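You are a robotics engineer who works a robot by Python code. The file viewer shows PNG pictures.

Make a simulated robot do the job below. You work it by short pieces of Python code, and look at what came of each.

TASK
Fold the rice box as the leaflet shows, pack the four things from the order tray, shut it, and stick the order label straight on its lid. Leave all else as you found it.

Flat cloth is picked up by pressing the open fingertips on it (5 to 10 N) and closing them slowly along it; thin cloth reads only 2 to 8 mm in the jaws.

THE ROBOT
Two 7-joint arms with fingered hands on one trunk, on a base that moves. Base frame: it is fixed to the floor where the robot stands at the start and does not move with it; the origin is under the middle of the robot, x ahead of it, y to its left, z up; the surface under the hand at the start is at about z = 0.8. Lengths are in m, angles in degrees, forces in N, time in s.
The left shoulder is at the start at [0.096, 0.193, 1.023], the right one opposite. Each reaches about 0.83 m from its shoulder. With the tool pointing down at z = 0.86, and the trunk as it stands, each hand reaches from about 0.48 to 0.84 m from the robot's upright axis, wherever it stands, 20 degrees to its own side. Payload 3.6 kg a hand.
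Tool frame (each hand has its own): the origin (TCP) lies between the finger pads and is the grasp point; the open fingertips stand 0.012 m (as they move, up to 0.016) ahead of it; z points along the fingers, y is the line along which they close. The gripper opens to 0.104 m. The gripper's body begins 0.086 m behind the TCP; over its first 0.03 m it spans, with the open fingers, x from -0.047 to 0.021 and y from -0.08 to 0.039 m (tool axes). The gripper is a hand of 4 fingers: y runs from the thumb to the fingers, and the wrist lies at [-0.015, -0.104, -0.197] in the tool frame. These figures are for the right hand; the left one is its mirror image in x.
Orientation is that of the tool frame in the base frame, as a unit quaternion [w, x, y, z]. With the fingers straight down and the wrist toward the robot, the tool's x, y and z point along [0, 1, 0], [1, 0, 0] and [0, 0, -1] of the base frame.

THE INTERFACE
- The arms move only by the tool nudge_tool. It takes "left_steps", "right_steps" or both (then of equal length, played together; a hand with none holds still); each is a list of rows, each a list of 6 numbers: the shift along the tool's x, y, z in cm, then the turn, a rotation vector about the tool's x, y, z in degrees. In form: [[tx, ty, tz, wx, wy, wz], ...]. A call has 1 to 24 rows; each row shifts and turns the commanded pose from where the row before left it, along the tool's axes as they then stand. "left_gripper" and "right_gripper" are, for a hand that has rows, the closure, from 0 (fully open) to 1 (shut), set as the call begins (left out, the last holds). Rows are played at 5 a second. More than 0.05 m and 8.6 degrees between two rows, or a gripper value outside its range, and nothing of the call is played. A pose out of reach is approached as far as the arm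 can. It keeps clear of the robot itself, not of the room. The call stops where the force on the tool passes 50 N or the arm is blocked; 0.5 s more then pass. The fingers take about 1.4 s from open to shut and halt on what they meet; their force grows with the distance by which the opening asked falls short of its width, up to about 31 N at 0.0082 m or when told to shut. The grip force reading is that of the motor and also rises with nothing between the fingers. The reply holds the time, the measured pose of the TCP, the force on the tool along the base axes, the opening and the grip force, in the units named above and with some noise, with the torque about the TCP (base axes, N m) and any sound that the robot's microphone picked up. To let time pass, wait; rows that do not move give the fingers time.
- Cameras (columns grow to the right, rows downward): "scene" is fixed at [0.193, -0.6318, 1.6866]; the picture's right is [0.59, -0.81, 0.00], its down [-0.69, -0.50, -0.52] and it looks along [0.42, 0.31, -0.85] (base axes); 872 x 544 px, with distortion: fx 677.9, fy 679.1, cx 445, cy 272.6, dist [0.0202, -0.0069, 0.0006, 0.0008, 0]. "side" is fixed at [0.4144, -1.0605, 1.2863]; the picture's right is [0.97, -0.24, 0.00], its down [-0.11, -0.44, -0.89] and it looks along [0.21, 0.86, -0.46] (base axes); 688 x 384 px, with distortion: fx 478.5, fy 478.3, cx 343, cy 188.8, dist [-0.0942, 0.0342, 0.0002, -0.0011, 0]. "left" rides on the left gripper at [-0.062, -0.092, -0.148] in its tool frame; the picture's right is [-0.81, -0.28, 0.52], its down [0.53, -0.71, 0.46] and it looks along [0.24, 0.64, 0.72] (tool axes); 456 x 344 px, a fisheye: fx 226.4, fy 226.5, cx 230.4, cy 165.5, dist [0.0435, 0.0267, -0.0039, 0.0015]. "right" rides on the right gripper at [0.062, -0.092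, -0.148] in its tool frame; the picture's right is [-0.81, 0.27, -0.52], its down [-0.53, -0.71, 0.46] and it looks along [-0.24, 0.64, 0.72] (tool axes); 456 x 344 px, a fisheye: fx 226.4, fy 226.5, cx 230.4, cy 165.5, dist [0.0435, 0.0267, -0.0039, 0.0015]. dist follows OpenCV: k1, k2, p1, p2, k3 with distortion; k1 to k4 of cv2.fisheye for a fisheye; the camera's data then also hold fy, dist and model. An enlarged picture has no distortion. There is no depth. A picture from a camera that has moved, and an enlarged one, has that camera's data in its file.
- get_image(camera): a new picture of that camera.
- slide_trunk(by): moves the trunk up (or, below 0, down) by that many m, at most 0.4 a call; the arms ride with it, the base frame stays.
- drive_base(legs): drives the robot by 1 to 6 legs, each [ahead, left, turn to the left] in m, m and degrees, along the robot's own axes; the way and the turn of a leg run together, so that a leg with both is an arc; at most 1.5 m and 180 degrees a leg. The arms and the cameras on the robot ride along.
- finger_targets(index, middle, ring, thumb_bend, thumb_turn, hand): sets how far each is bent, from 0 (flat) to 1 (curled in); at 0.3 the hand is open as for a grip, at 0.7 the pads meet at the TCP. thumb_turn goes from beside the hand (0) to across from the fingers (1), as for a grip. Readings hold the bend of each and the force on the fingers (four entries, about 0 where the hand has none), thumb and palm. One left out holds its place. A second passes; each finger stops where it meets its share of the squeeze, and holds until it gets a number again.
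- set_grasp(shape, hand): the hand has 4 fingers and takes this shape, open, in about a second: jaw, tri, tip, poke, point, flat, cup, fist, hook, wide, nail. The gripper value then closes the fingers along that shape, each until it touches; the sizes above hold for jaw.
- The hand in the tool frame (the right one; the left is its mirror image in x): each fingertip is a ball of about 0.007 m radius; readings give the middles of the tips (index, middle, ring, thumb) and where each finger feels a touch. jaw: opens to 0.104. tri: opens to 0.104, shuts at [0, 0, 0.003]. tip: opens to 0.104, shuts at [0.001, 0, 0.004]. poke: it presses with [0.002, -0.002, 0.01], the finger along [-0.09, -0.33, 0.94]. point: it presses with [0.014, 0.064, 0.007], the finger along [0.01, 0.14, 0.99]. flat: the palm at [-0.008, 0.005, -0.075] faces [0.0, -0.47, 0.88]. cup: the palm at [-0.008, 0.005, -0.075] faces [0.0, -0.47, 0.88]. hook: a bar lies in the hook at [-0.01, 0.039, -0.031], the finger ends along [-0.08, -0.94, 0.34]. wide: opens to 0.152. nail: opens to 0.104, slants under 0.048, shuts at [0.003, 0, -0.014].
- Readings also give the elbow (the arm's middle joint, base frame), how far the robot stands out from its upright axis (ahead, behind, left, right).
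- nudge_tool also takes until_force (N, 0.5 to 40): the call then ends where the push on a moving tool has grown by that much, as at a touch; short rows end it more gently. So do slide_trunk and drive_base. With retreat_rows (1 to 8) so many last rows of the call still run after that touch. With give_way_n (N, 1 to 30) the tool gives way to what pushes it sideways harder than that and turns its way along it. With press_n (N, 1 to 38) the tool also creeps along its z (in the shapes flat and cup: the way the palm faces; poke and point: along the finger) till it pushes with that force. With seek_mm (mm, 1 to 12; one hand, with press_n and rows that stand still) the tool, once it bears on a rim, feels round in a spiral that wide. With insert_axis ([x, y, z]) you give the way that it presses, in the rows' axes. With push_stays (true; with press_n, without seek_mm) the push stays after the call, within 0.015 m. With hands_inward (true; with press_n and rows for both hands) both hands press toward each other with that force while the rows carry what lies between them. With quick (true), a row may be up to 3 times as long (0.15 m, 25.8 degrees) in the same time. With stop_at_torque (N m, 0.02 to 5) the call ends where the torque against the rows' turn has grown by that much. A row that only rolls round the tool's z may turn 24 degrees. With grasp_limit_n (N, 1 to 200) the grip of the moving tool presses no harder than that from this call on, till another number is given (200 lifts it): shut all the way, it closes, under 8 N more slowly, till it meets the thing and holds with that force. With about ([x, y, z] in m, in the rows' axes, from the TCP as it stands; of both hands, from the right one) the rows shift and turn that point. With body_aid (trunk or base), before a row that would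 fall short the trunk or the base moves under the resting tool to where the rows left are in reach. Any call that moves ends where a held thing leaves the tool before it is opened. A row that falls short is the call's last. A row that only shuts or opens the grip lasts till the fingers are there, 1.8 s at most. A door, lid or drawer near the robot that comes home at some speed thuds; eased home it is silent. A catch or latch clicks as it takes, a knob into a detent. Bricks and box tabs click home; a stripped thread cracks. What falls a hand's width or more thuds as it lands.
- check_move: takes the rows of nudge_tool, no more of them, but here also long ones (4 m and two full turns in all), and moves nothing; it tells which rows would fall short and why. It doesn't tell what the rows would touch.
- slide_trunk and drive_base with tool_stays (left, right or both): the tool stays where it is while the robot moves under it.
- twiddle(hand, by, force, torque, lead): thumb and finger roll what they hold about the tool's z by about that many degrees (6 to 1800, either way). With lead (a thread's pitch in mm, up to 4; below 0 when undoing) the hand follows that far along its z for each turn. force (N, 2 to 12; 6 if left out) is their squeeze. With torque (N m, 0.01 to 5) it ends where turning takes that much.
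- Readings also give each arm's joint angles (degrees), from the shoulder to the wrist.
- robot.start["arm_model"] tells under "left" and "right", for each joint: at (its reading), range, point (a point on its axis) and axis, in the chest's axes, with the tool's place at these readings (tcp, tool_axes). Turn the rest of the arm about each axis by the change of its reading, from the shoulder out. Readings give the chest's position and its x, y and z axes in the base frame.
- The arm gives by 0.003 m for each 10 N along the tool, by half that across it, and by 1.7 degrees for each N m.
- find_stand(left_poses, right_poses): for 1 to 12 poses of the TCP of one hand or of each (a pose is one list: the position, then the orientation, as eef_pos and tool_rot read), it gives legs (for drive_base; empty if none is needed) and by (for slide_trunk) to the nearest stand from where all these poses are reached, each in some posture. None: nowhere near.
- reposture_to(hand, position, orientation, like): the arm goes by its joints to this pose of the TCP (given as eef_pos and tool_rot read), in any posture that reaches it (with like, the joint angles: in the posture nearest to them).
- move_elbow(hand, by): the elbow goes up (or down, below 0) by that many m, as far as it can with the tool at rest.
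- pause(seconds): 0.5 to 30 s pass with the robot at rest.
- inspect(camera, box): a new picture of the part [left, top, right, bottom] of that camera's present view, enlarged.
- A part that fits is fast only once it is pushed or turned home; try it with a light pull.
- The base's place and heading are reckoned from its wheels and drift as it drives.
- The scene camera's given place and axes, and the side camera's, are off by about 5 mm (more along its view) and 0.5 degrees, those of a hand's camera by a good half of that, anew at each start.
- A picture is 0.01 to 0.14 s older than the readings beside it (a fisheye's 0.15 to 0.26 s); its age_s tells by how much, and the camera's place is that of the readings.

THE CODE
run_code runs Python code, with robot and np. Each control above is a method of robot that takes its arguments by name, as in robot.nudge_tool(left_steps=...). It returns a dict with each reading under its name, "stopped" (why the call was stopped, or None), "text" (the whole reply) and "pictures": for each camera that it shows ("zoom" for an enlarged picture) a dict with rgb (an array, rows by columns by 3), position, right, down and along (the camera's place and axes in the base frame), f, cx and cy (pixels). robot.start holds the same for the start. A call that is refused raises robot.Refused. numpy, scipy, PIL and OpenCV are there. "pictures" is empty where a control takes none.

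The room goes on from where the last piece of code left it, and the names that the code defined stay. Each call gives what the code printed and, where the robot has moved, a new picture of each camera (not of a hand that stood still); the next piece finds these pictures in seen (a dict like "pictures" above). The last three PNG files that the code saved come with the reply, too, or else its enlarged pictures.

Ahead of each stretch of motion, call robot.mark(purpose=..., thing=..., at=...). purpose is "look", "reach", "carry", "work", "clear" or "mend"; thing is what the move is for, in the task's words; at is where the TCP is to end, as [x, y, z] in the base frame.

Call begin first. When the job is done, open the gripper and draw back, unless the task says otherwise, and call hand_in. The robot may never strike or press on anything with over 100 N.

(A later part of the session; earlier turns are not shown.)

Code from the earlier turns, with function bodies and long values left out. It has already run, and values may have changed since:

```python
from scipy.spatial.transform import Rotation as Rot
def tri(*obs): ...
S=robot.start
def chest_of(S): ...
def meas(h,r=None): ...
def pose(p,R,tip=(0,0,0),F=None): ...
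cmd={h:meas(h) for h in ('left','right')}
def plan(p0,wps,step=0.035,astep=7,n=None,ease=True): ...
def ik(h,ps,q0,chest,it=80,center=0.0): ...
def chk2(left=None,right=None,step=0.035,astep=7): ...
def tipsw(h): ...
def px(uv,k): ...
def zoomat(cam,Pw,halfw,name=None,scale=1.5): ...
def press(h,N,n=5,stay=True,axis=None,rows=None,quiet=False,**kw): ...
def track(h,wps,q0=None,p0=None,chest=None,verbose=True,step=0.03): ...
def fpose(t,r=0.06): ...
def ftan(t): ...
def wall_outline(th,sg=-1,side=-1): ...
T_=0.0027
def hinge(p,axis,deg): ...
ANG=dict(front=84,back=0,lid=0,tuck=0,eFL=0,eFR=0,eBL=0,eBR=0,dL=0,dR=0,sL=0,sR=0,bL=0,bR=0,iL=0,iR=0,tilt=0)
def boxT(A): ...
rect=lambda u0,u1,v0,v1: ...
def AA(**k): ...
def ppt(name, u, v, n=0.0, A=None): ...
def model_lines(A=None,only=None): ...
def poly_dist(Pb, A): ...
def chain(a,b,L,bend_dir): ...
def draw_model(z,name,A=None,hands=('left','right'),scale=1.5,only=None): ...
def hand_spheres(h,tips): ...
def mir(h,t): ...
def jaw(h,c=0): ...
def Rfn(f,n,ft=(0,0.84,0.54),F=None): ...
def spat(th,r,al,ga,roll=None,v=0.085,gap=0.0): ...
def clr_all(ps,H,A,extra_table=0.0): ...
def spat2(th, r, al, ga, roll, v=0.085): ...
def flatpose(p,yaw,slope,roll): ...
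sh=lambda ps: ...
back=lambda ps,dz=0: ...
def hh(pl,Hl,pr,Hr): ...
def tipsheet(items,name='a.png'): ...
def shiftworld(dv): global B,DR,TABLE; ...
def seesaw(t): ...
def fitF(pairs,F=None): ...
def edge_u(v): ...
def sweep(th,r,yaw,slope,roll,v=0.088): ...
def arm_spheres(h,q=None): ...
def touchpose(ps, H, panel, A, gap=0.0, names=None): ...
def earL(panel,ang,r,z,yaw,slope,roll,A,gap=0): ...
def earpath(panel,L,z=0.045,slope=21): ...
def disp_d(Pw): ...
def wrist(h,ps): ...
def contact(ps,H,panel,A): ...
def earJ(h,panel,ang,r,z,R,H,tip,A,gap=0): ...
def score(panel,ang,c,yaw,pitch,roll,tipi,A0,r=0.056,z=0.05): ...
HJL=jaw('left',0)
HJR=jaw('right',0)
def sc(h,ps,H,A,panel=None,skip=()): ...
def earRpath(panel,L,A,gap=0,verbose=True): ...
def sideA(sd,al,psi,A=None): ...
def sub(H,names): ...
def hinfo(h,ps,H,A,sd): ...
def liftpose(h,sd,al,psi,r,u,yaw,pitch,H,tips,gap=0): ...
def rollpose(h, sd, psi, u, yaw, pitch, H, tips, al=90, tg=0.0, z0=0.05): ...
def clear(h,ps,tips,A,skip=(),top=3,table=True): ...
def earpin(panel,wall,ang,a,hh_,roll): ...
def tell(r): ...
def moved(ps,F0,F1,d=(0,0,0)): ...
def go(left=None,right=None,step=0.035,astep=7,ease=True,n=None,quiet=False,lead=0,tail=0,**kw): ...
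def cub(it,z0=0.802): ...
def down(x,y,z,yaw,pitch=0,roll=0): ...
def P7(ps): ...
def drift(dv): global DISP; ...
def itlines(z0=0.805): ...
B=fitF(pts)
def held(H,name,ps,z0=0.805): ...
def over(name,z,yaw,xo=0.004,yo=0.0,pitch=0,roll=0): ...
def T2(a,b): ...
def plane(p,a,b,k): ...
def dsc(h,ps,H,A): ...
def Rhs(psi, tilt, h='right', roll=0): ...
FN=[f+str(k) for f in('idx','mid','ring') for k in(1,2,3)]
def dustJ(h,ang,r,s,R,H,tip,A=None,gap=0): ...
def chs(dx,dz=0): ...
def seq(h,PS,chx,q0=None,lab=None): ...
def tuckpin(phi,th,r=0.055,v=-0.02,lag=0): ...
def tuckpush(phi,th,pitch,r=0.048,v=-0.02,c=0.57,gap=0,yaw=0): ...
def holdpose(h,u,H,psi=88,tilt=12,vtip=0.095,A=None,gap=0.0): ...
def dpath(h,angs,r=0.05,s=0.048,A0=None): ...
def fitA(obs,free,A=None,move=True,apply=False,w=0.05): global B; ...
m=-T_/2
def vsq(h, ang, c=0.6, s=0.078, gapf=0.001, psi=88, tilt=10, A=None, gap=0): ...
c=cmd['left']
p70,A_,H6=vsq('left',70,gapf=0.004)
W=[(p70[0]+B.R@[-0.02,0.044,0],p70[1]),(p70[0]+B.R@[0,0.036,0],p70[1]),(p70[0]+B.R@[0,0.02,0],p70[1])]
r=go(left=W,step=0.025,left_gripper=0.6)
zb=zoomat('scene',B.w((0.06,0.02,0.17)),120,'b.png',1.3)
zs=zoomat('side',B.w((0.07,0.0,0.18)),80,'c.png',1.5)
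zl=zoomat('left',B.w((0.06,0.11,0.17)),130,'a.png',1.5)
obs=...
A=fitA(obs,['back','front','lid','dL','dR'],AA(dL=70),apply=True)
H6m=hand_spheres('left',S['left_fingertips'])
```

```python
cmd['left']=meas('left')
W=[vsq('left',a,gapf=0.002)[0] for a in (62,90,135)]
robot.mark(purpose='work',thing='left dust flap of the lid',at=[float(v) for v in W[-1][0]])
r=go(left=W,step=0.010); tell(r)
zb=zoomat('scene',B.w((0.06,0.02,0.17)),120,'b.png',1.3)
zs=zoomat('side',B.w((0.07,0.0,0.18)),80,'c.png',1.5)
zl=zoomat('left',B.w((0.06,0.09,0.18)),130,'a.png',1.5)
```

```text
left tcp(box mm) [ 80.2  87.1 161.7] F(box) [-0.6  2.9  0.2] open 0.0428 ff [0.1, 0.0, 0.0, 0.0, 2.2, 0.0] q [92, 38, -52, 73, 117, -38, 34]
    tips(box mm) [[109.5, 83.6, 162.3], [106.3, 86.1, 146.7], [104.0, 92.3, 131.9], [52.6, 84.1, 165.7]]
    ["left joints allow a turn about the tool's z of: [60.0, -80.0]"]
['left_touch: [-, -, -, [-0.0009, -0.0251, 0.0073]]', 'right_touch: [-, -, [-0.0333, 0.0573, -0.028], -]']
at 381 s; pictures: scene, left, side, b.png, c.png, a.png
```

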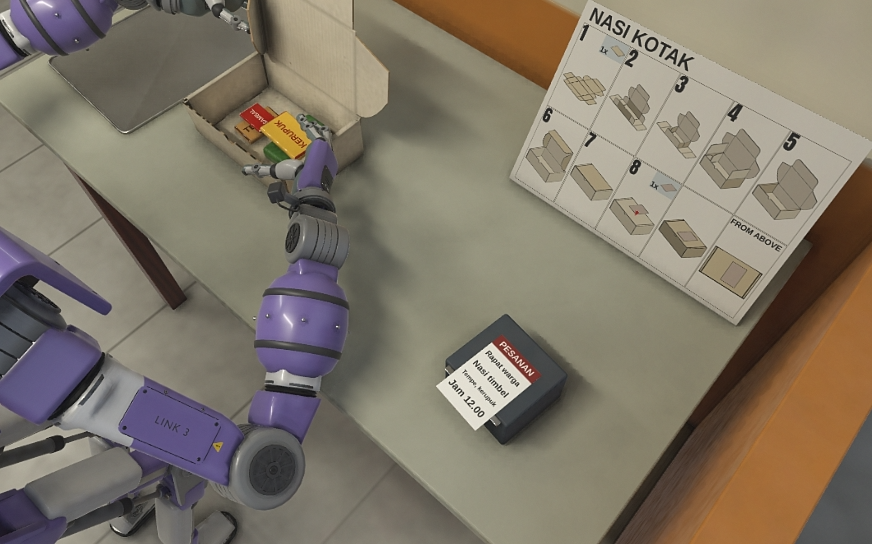

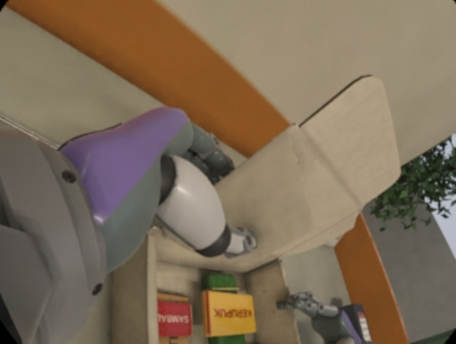

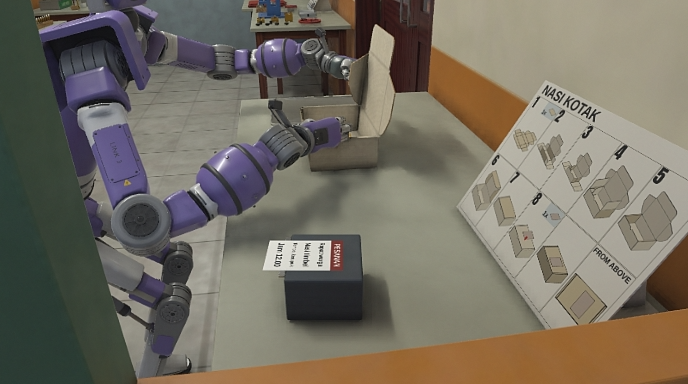

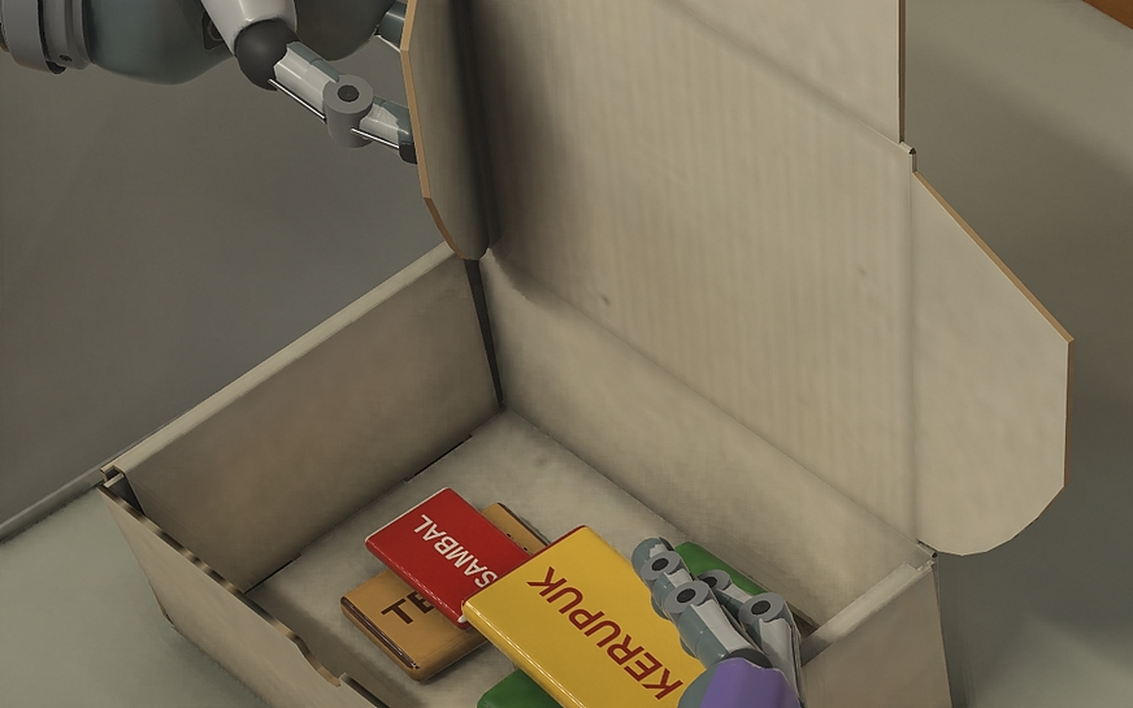

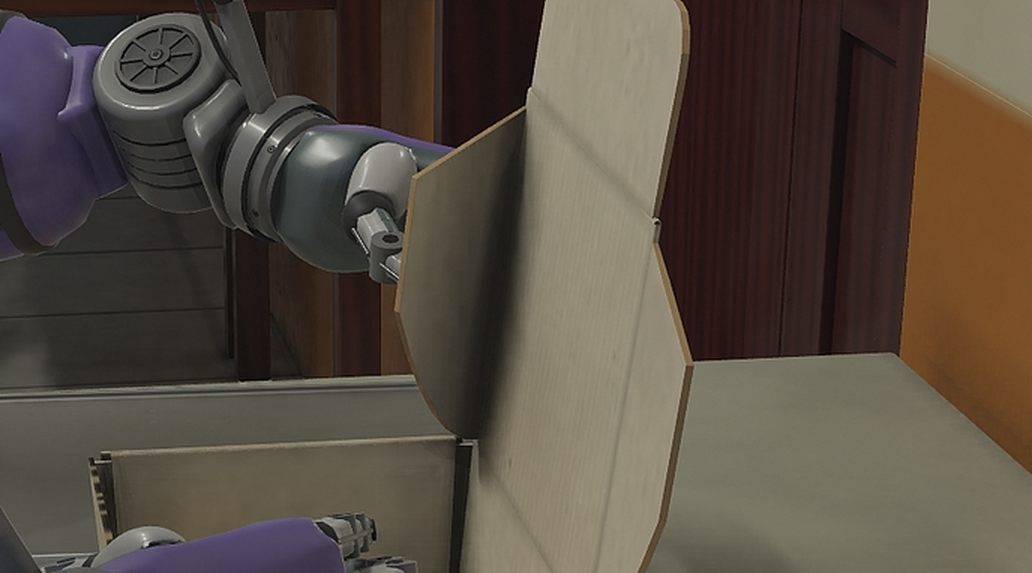

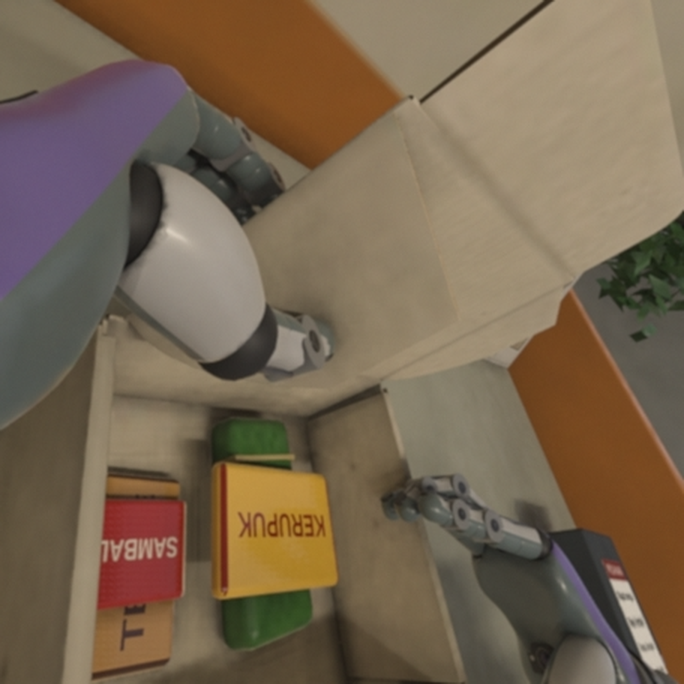

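```python
def flapang(pics,pn):
    # triangulated corners: angle of the flap against the lid
    X={k:tri(*[(p,px(uv,s)) for p,uv,s in v]) for k,v in pics.items()}
    for k in X: print(k,(B.b(X[k][0])*1000).round(1),np.round(np.array(X[k][1])*1000,1))
    a,b,c1,c2=[X[k][0] for k in('near','far','c1','c2')]
    ev=(b-a)/np.linalg.norm(b-a); es=(c1-c2)/np.linalg.norm(c1-c2); d=c1-a; d=d-es*(d@es)
    print('flap angle',180-np.degrees(np.arccos(d@ev/np.linalg.norm(d))),'len',np.linalg.norm(d))
flapang({'near':[(zs,(529,89),1.5),(zl,(412,97),1.5)],'far':[(zs,(656,220),1.5),(zb,(912,150),1.3)],'c1':[(zs,(414,178),1.5),(zb,(405,50),1.3),(zl,(457,318),1.5)],'c2':[(zs,(397,311),1.5),(zb,(425,197),1.3)]},'dL')
r=go(left=[cmd['left']],n=2,left_gripper=0.68); tell(r)
zb=zoomat('scene',B.w((0.06,0.02,0.17)),120,'b.png',1.3)
zs=zoomat('side',B.w((0.07,0.0,0.18)),80,'c.png',1.5)
zl=zoomat('left',B.w((0.06,0.09,0.18)),130,'a.png',1.5)
```

```text
near [103.7 104.6 236.7] [0.4 0.4]
far [ 103.7 -117.7  234.2] [0.2 0.2]
c1 [ 48.   63.6 211.1] [0.2 0.5 0.7]
c2 [ 41.6  66.1 155.8] [0.3 0.3]
flap angle 128.7749365086613 len 0.06743763092633875
left tcp(box mm) [ 81.3  85.8 160.7] F(box) [1.9 1.  0.3] open 0.0332 ff [2.0, 1.1, 1.2, 0.0, 3.0, 0.1] q [92, 38, -52, 73, 117, -38, 34]
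    tips(box mm) [[103.9, 82.6, 162.2], [101.6, 85.6, 147.1], [98.4, 91.2, 130.6], [61.2, 83.2, 163.1]]
    ["left joints allow a turn about the tool's z of: [60.0, -80.0]"]
['left_touch: [[-0.0061, 0.0162, 0.0029], [0.0109, 0.0161, 0.0028], [0.0284, 0.0174, 0.0004], [-0.0009, -0.0172, 0.0057]]', 'right_touch: [-, -, [-0.0331, 0.0579, -0.0269], -]']
at 383 s; pictures: scene, left, side, b.png, c.png, a.png
```

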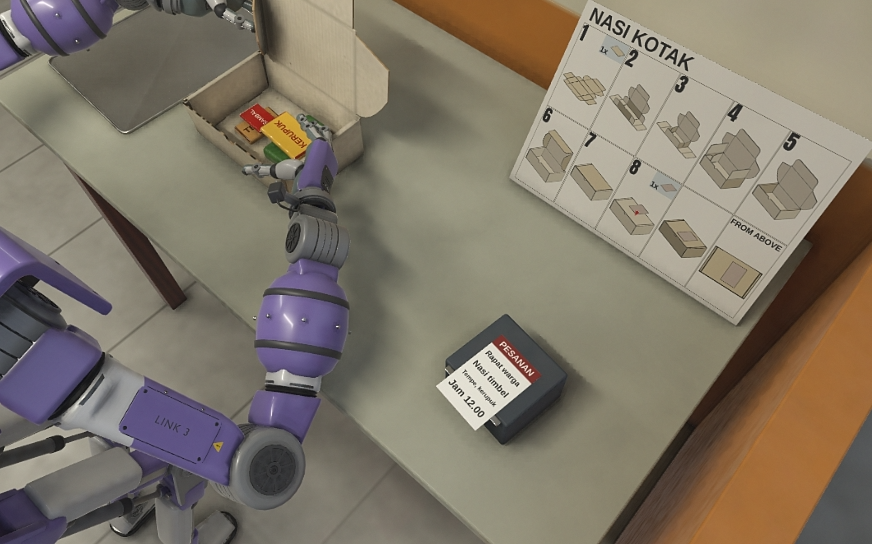

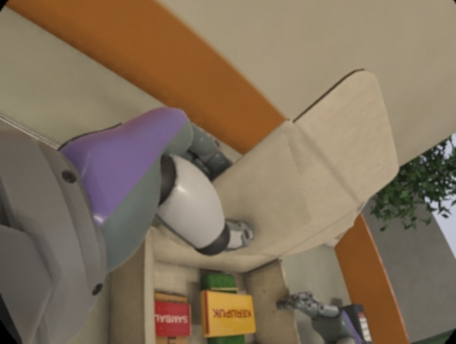

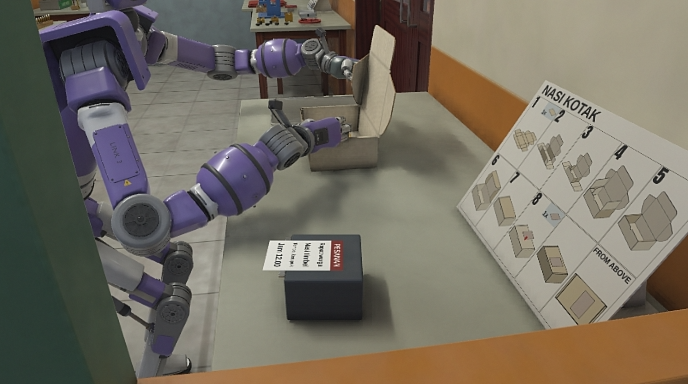

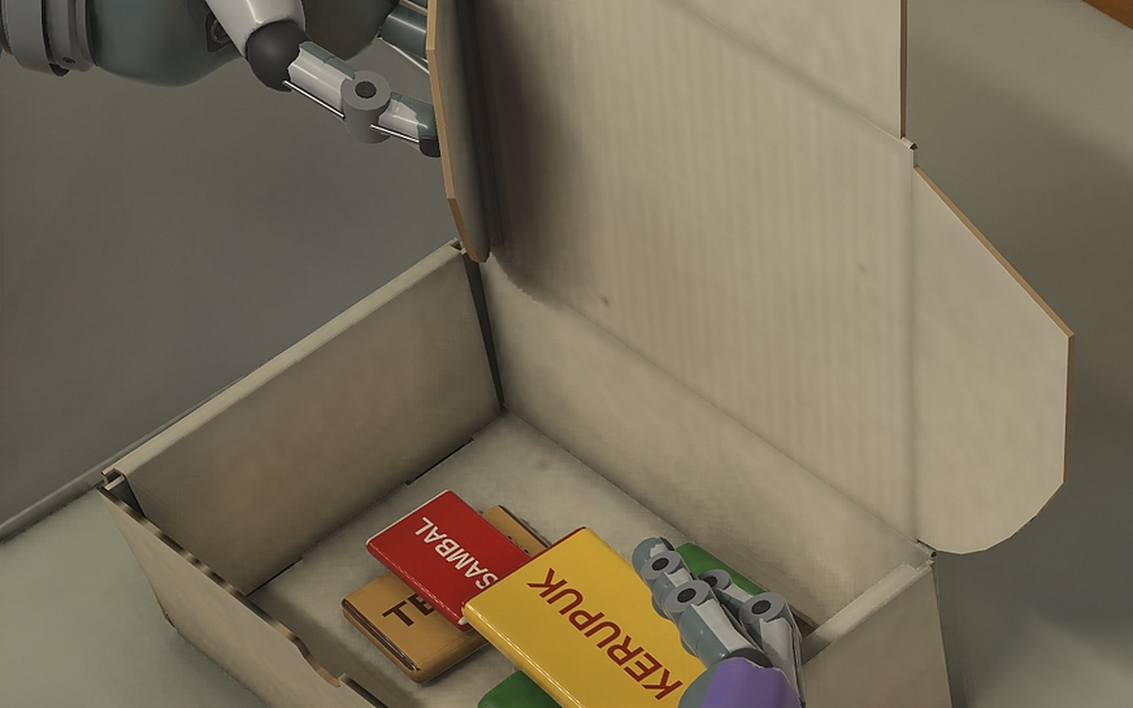

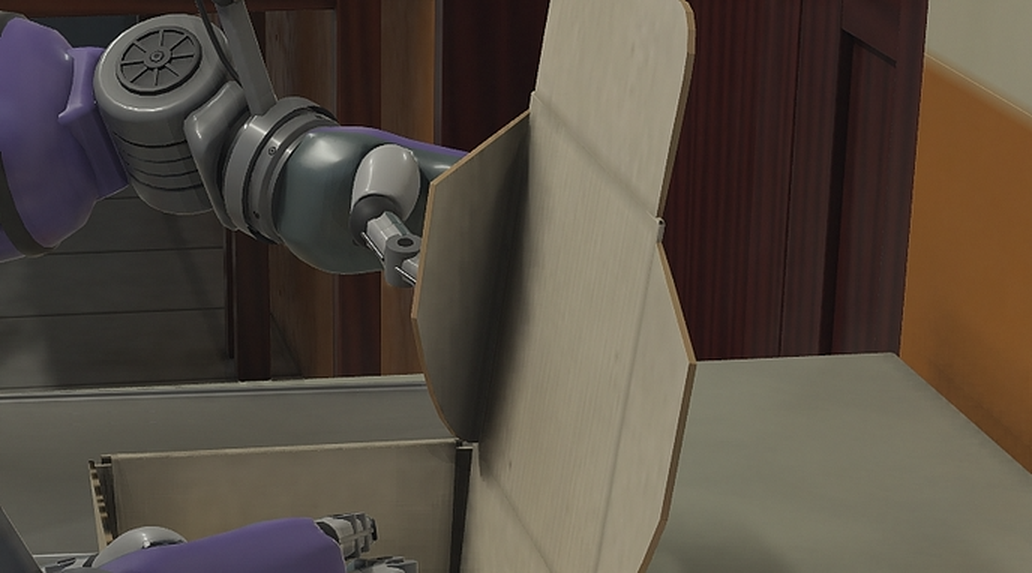

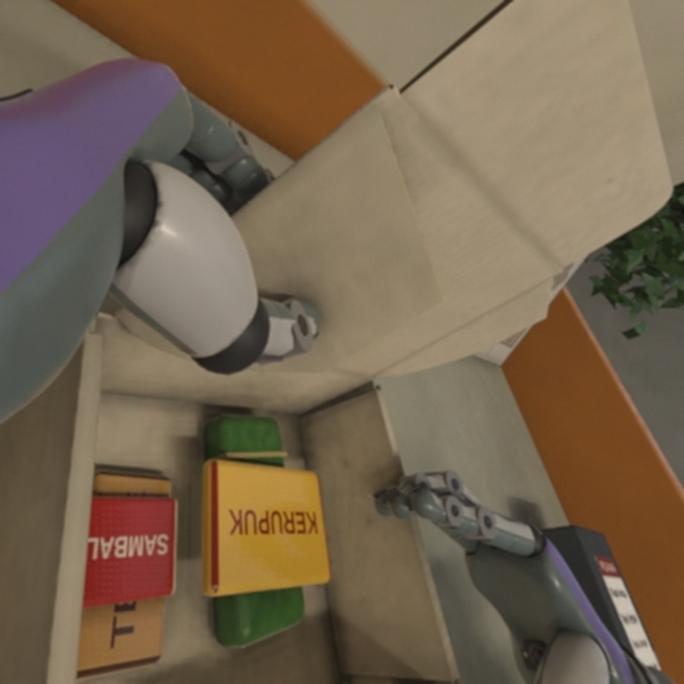

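```python
flapang({'near':[(zs,(533,93),1.5),(zl,(392,88),1.5)],'far':[(zs,(661,220),1.5),(zb,(913,146),1.3)],'c1':[(zs,(432,182),1.5),(zb,(431,49),1.3),(zl,(443,301),1.5)],'c2':[(zs,(414,316),1.5),(zb,(452,198),1.3)]},'dL')
```

```text
near [106.6 109.5 234.3] [0.2 0.2]
far [ 105.9 -116.   233.7] [0.1 0.1]
c1 [ 55.1  60.2 209.4] [0.6 0.5 0.7]
c2 [ 47.7  59.4 155.2] [0.2 0.2]
flap angle 135.84025168033213 len 0.06812724965983243
at 383 s; pictures: none, as the robot has not moved
```

```python
r=go(left=[cmd['left']],n=1,left_gripper=0.715,quiet=True); print(S['left_opening'])
zb0=zoomat('scene',B.w((0.06,0.02,0.17)),120,None,1.3); zs0=zoomat('side',B.w((0.07,0.0,0.18)),80,'a.png',1.5)
c=cmd['left']
robot.mark(purpose='clear',thing='left dust flap of the lid',at=[float(v) for v in c[0]+B.R@[0,0.062,0]])
r=go(left=[(c[0]+B.R@[0.0,0.03,0],c[1]),(c[0]+B.R@[-0.004,0.064,0],c[1])],step=0.013,left_gripper=0.62,lead=1); tell(r)
zb=zoomat('scene',B.w((0.06,0.02,0.17)),120,'b.png',1.3)
zs=zoomat('side',B.w((0.07,0.0,0.18)),80,'c.png',1.5)
zl=zoomat('left',B.w((0.06,0.11,0.18)),130,'a.png',1.5)
```

```text
0.031
left tcp(box mm) [ 75.9 149.1 160.7] F(box) [0.4 0.7 0.1] open 0.0404 ff [0.1, 0.0, 0.0, 0.0, 0.0, 0.0] q [91, 41, -47, 68, 123, -46, 26]
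    tips(box mm) [[103.0, 145.0, 162.2], [100.7, 148.7, 145.1], [99.0, 154.9, 129.7], [48.6, 144.9, 164.1]]
    ["left joints allow a turn about the tool's z of: [50.0, -80.0]"]
['right_touch: [-, -, [-0.0329, 0.057, -0.0273], -]']
at 386 s; pictures: scene, left, side, b.png, c.png, a.png
```

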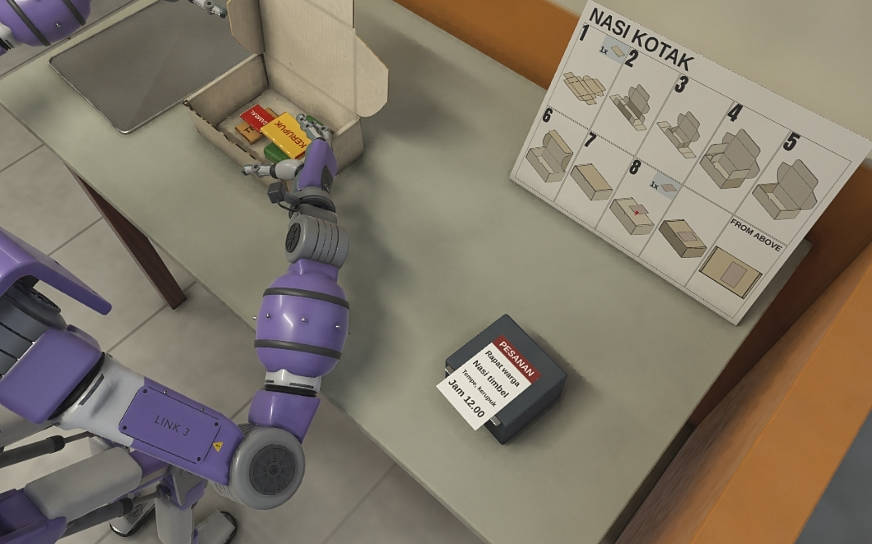

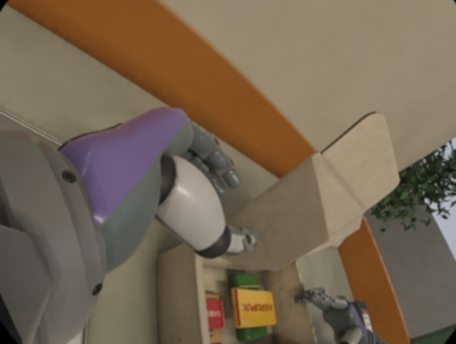

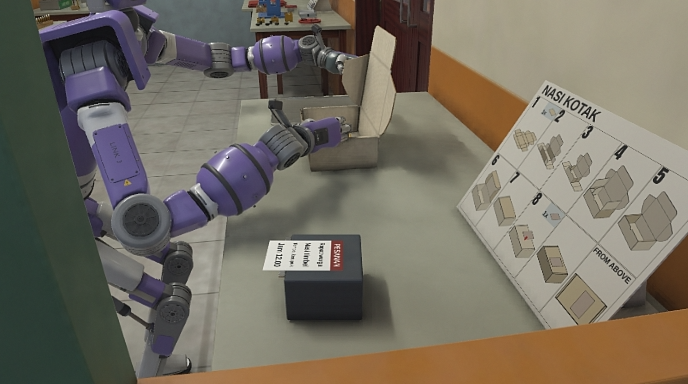

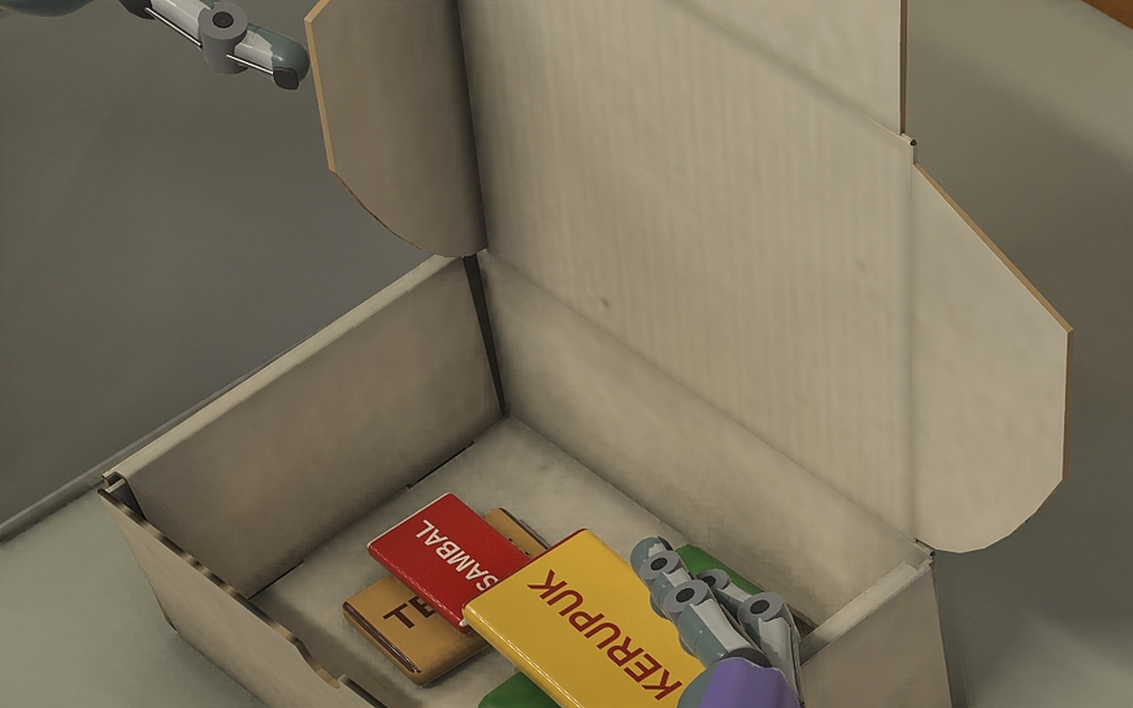

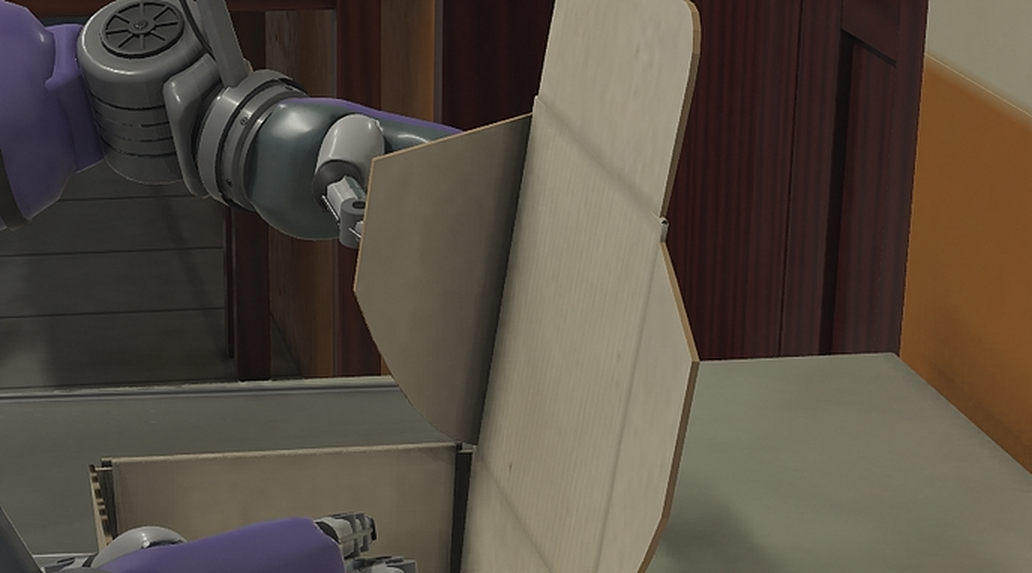

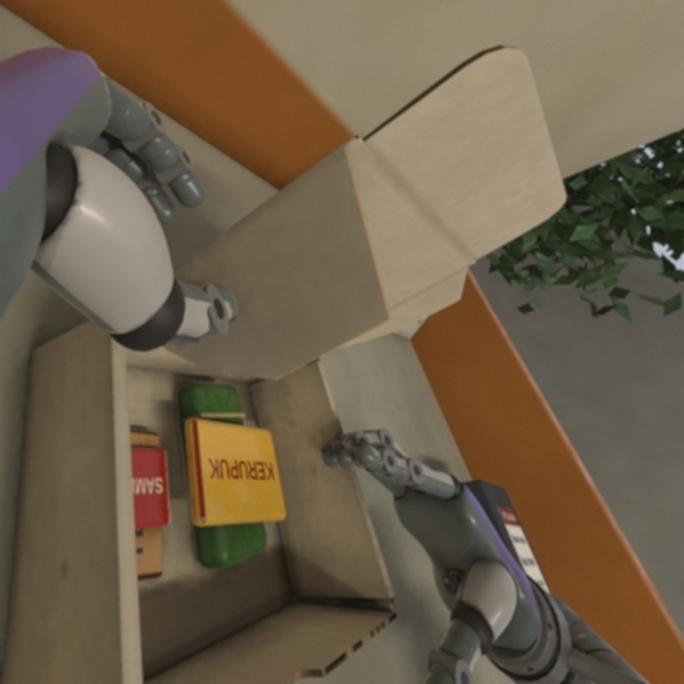

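```python
obs=[(zb,(913,141),1.3,'lid',0.308,-0.112,m),(zb,(1070,331),1.3,'dR',0.279,-0.181,m),(zb,(1064,477),1.3,'dR',0.223,-0.181,m),
(zb,(932,552),1.3,'back',0.156,-0.121,m),(zb,(99,492),1.3,'front',-0.157,0.121,m),(zb,(507,414),1.3,'base',0.079,0.114,0),(zb,(172,630),1.3,'base',-0.0805,0.1235,-T_),(zb,(332,169),1.3,'dL',0.223,0.181,m),(zb,(308,20),1.3,'dL',0.279,0.181,m),
(zs,(372,159),1.5,'dL',0.279,0.181,m),(zs,(355,290),1.5,'dL',0.223,0.181,m),(zs,(665,220),1.5,'lid',0.308,-0.112,m),(zs,(536,96),1.5,'lid',0.308,0.112,m),(zs,(696,361),1.5,'dR',0.279,-0.181,m),(zs,(666,518),1.5,'dR',0.223,-0.181,m),(zl,(388,319),1.5,'dL',0.279,0.181,m),(zl,(279,379),1.5,'dL',0.223,0.181,m),(zl,(358,138),1.5,'lid',0.308,0.112,m)]
A=fitA(obs,['back','front','lid','dL','dR'],AA(dL=90),apply=True); ANG.update(A)
flapang({'near':[(zs,(536,96),1.5),(zl,(358,138),1.5)],'far':[(zs,(665,220),1.5),(zb,(913,141),1.3)],'c1':[(zs,(372,159),1.5),(zb,(308,20),1.3),(zl,(388,319),1.5)],'c2':[(zs,(355,290),1.5),(zb,(332,169),1.3),(zl,(279,379),1.5)]},'dL')
cmd['left']=meas('left'); cmd['right']=meas('right')
hL=holdpose('left',-0.008,HJL,tilt=14,vtip=0.095)
c=cmd['left']
WL=[(c[0]+B.R@[-0.06,0.006,-0.01],c[1]),(hL[0]+B.R@[0,0.05,0.018],hL[1]),(hL[0]+[0,0,0.010],hL[1]),(hL[0]+[0,0,0.002],hL[1])]
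DP=dpath('right',[0,15,30,45,60,75,90,100],s=0.05); p0=DP[0][0]; c=cmd['right']
WR=[(c[0]+B.R@[0,0.0,0.030],c[1]),pose((-0.04,-0.14,0.136),Rhs(88,14)),pose((-0.005,-0.208,0.130),Rhs(90,15)),(p0[0]+B.R@[0.011,-0.042,0.004],p0[1]),(p0[0]+B.R@[0.009,0,0.004],p0[1])]
for h,W,H in(('left',WL,HJL),('right',WR,HJR)):
    print(h,[ (clear(h,p_,H,ANG,top=1)[0]) for p_ in plan(cmd[h],W,0.025)]); track(h,W)
chk2(left=WL,right=WR)
for a in (60,90,120,135):
    ps_,A_,H_=vsq('right',a,s=0.072); q,e,pts=ik('right',ps_,[70,37,-14,75,104,-62,18],chest_of(S),center=0.15)
    print(a,(B.b(ps_[0])*1000).round(),dsc('right',ps_,H_,A_),round(e,3),q.round().astype(int).tolist())
```

```text
{'back': 84.4, 'front': 85.8, 'lid': -2.8, 'dL': 101.1, 'dR': 1.0, 'du': -0.0, 'dv': 0.8, 'yaw': -0.2} res mm [1.2 1.  0.7 1.2 3.2 2.4 1.1 1.3 0.7 0.5 1.4 3.1 3.5 0.4 0.2 1.8 1.5 3.1]
near [108.3 112.5 232.6] [0. 0.]
far [ 108.4 -114.2  233.1] [0.1 0.1]
c1 [ 37.1 100.4 210.6] [0.9 0.6 0.5]
c2 [ 29.   99.  156.8] [0.1 0.2 0.2]
flap angle 99.55763089260809 len 0.06802253009645447
left [(35, 'dL', 'idx3'), (30, 'dL', 'idx3'), (35, 'dL', 'idx3'), (35, 'dL', 'idx3'), (33, 'bL', 'ring3'), (28, 'bL', 'ring3'), (23, 'bL', 'ring3'), (10, 'bL', 'ring3'), (10, 'bL', 'ring2'), (2, 'bL', 'ring2')]
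left err 0.0000 min margins [84, 69, 102, 33, 42, 72, 136] end [65, 57, -41, 111, 107, -22, 36] elbow z min 0.94
right [(4, 'bR', 'ring2'), (22, 'bR', 'ring2'), (17, 'bR', 'ring3'), (24, 'bR', 'ring3'), (38, 'bR', 'ring3'), (44, 'dR', 'mid2'), (42, 'dR', 'idx3'), (37, 'dR', 'idx3'), (22, 'dR', 'idx3'), (18, 'dR', 'idx3'), (17, 'dR', 'idx3'), (10, 'dR', 'idx3'), (9, 'dR', 'idx3')]
right err 0.0000 min margins [102, 63, 132, 27, 57, 57, 123] end [68, 40, -15, 81, 104, -54, 23] elbow z min 0.87
['every row is in reach']
60 [  80. -153.  153.] ['th3', 's', 72, 'r', 59, [(30, 'lid', 'idx3'), (51, 'back', 'ring3')], 'w', 0.488] 0.0 [71, 39, -18, 83, 95, -50, 43]
90 [  80. -125.  153.] ['th3', 's', 72, 'r', 46, [(5, 'lid', 'idx3'), (39, 'back', 'ring3')], 'w', 0.482] 0.0 [72, 37, -20, 85, 91, -47, 47]
120 [  80. -100.  153.] ['th3', 's', 72, 'r', 47, [(1, 'lid', 'mid3'), (38, 'back', 'ring3')], 'w', 0.478] 0.0 [73, 35, -23, 87, 87, -45, 51]
135 [ 80. -84. 153.] ['th3', 's', 72, 'r', 54, [(1, 'lid', 'mid3'), (38, 'back', 'ring3')], 'w', 0.476] 0.0 [73, 34, -25, 87, 85, -44, 53]
at 386 s; pictures: scene, side
```

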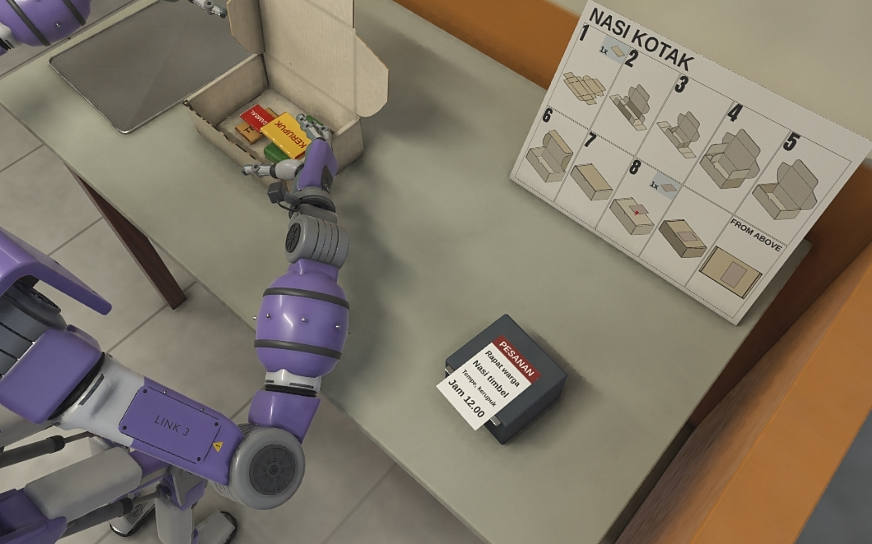

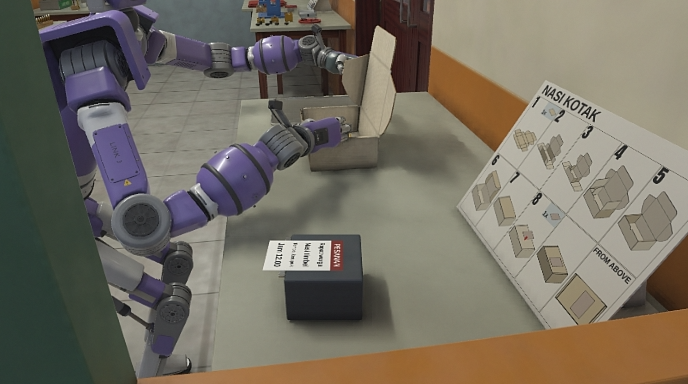

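```python
robot.mark(purpose='reach',thing='right dust flap of the lid',at=[float(v) for v in WR[-1][0]])
r=go(left=WL,right=WR,step=0.025,left_gripper=0.0); cmd['right']=meas('right')
r=press('left',15,n=6,axis=(0,0,-1)); tell(r)
zb=zoomat('scene',B.w((0.06,-0.06,0.15)),120,'b.png',1.3); draw_model(zb,'b.png',scale=1.3,hands=(),only=('back','bR','lid','dL','dR','front'))
print(clear('right',meas('right'),HJR,ANG),dsc('right',meas('right'),HJR,ANG))
```

```text
left tcp(box mm) [-66.8  85.4 116.7] F(box) [ 0.5 -0.2 -0.1] open 0.0975 ff [0.0, 0.1, 0.0, 0.0, 0.0, 0.0] q [71, 61, -51, 111, 116, -17, 29]
    tips(box mm) [[-9.2, 83.1, 121.9], [-7.6, 86.1, 105.1], [-6.9, 93.3, 89.5], [-126.7, 82.9, 116.4]]
right tcp(box mm) [  53.5 -170.2  111.4] F(box) [-0.   0.2 -0.3] open 0.1033 ff [0.0, 0.0, 0.0, 0.0, 0.0, 0.1] q [66, 38, -14, 80, 102, -56, 23]
    tips(box mm) [[112.1, -161.1, 113.9], [111.8, -164.0, 97.1], [112.8, -172.4, 81.9], [-5.1, -173.4, 113.7]]
    ["left joints allow a turn about the tool's z of: [170.0, 0.0]", "right joints allow a turn about the tool's z of: [110.0, -60.0]"]
left tcp(box mm) [-66.8  86.  104.1] F(box) [-1.5 -0.1 13.3] open 0.0975 ff [0.0, 0.0, 13.2, 0.0, 0.0, 0.0] q [68, 59, -48, 110, 118, -17, 24]
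    tips(box mm) [[-9.3, 83.9, 111.1], [-7.7, 86.4, 95.7], [-7.7, 95.0, 82.9], [-126.6, 83.4, 102.0]]
    ["left joints allow a turn about the tool's z of: [130.0, 0.0]"]
['left_touch: [-, -, [0.0301, 0.0596, -0.0193], -]']
[(11, 'dR', 'idx3'), (43, 'back', 'mid3'), (43, 'lid', 'idx3')] ['idx3', 's', 38, 'r', 49, [(43, 'back', 'mid3'), (43, 'lid', 'idx3')], 'w', 0.498]
at 392 s; pictures: scene, right, left, side, b.png
```

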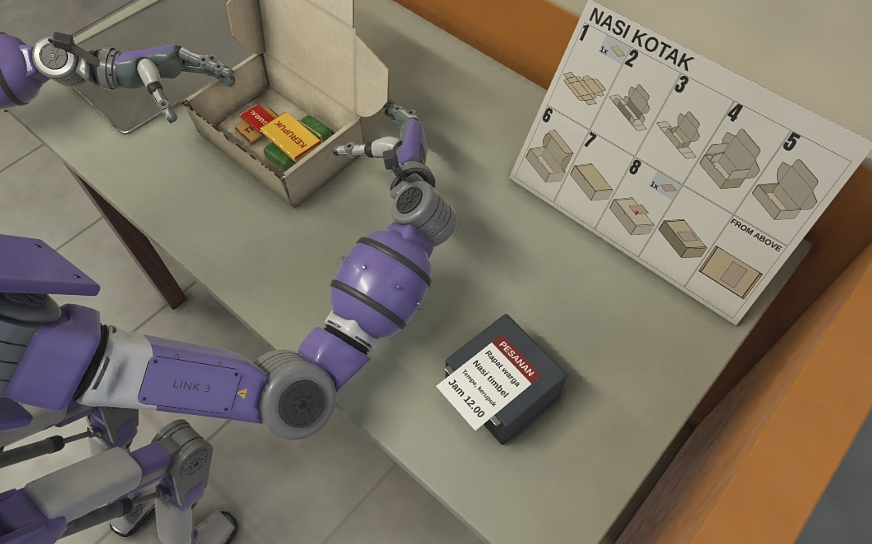

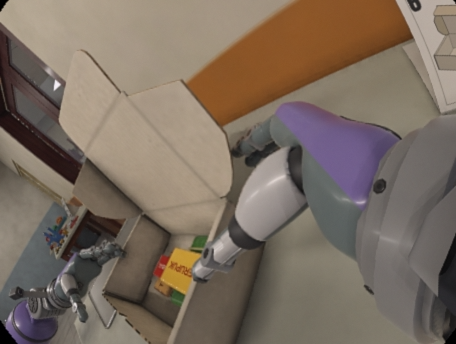

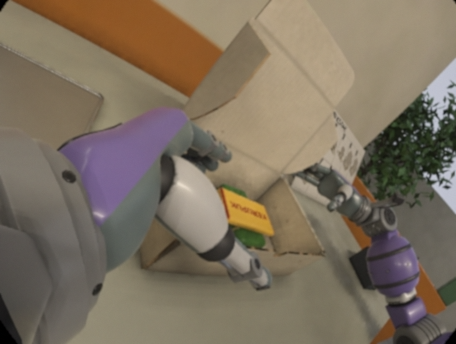

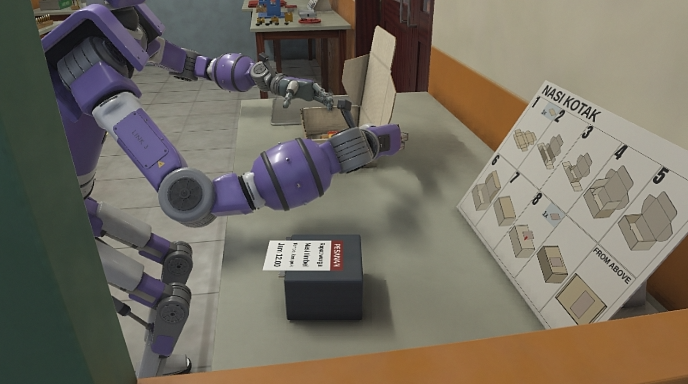

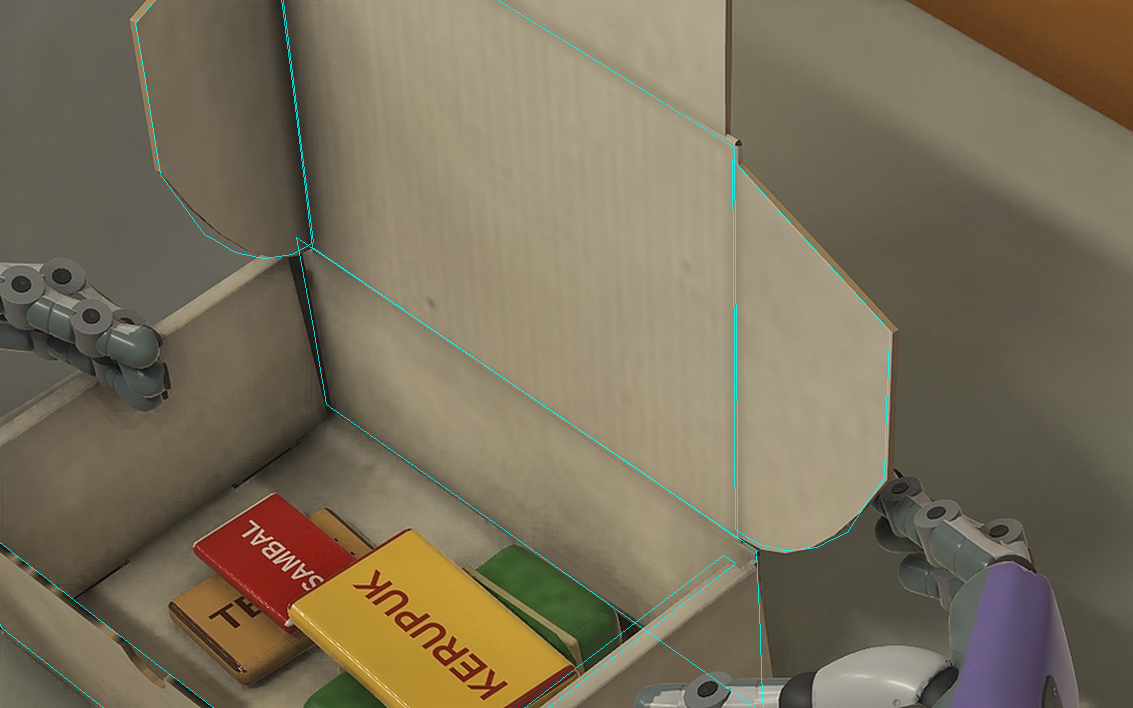

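```python
DP=dpath('right',[0,15,30,45,60,75,90,100],s=0.052,r=0.048)
robot.mark(purpose='work',thing='right dust flap of the lid',at=[float(v) for v in DP[-1][0][0]])
W=[(DP[0][0][0]+B.R@[0.005,0,0],DP[0][0][1])]+[p_ for p_,A in DP]
r=go(right=W,step=0.012); tell(r)
zb=zoomat('scene',B.w((0.06,-0.06,0.15)),120,'b.png',1.3); draw_model(zb,'b.png',A=AA(dR=100),scale=1.3,hands=(),only=('back','bR','lid','dL','dR','front'))
zr=zoomat('right',B.w((0.05,-0.10,0.16)),130,'a.png',1.5)
```

```text
right tcp(box mm) [ -12.3 -115.3  133.9] F(box) [ 1.8 -3.7  0.3] open 0.1032 ff [2.8, 0.1, 0.0, 0.0, 0.0, 0.1] q [52, 45, -15, 112, 75, -38, 58]
    tips(box mm) [[46.8, -115.6, 139.4], [46.8, -118.7, 122.6], [47.3, -127.3, 107.5], [-70.7, -109.1, 133.2]]
    ["right joints allow a turn about the tool's z of: [150.0, -180.0]"]
['left_touch: [-, -, [0.0342, 0.0596, -0.0201], -]', 'right_touch: [[0.0071, 0.0578, 0.0084], -, -, -]']
at 396 s; pictures: scene, right, side, b.png, a.png
```

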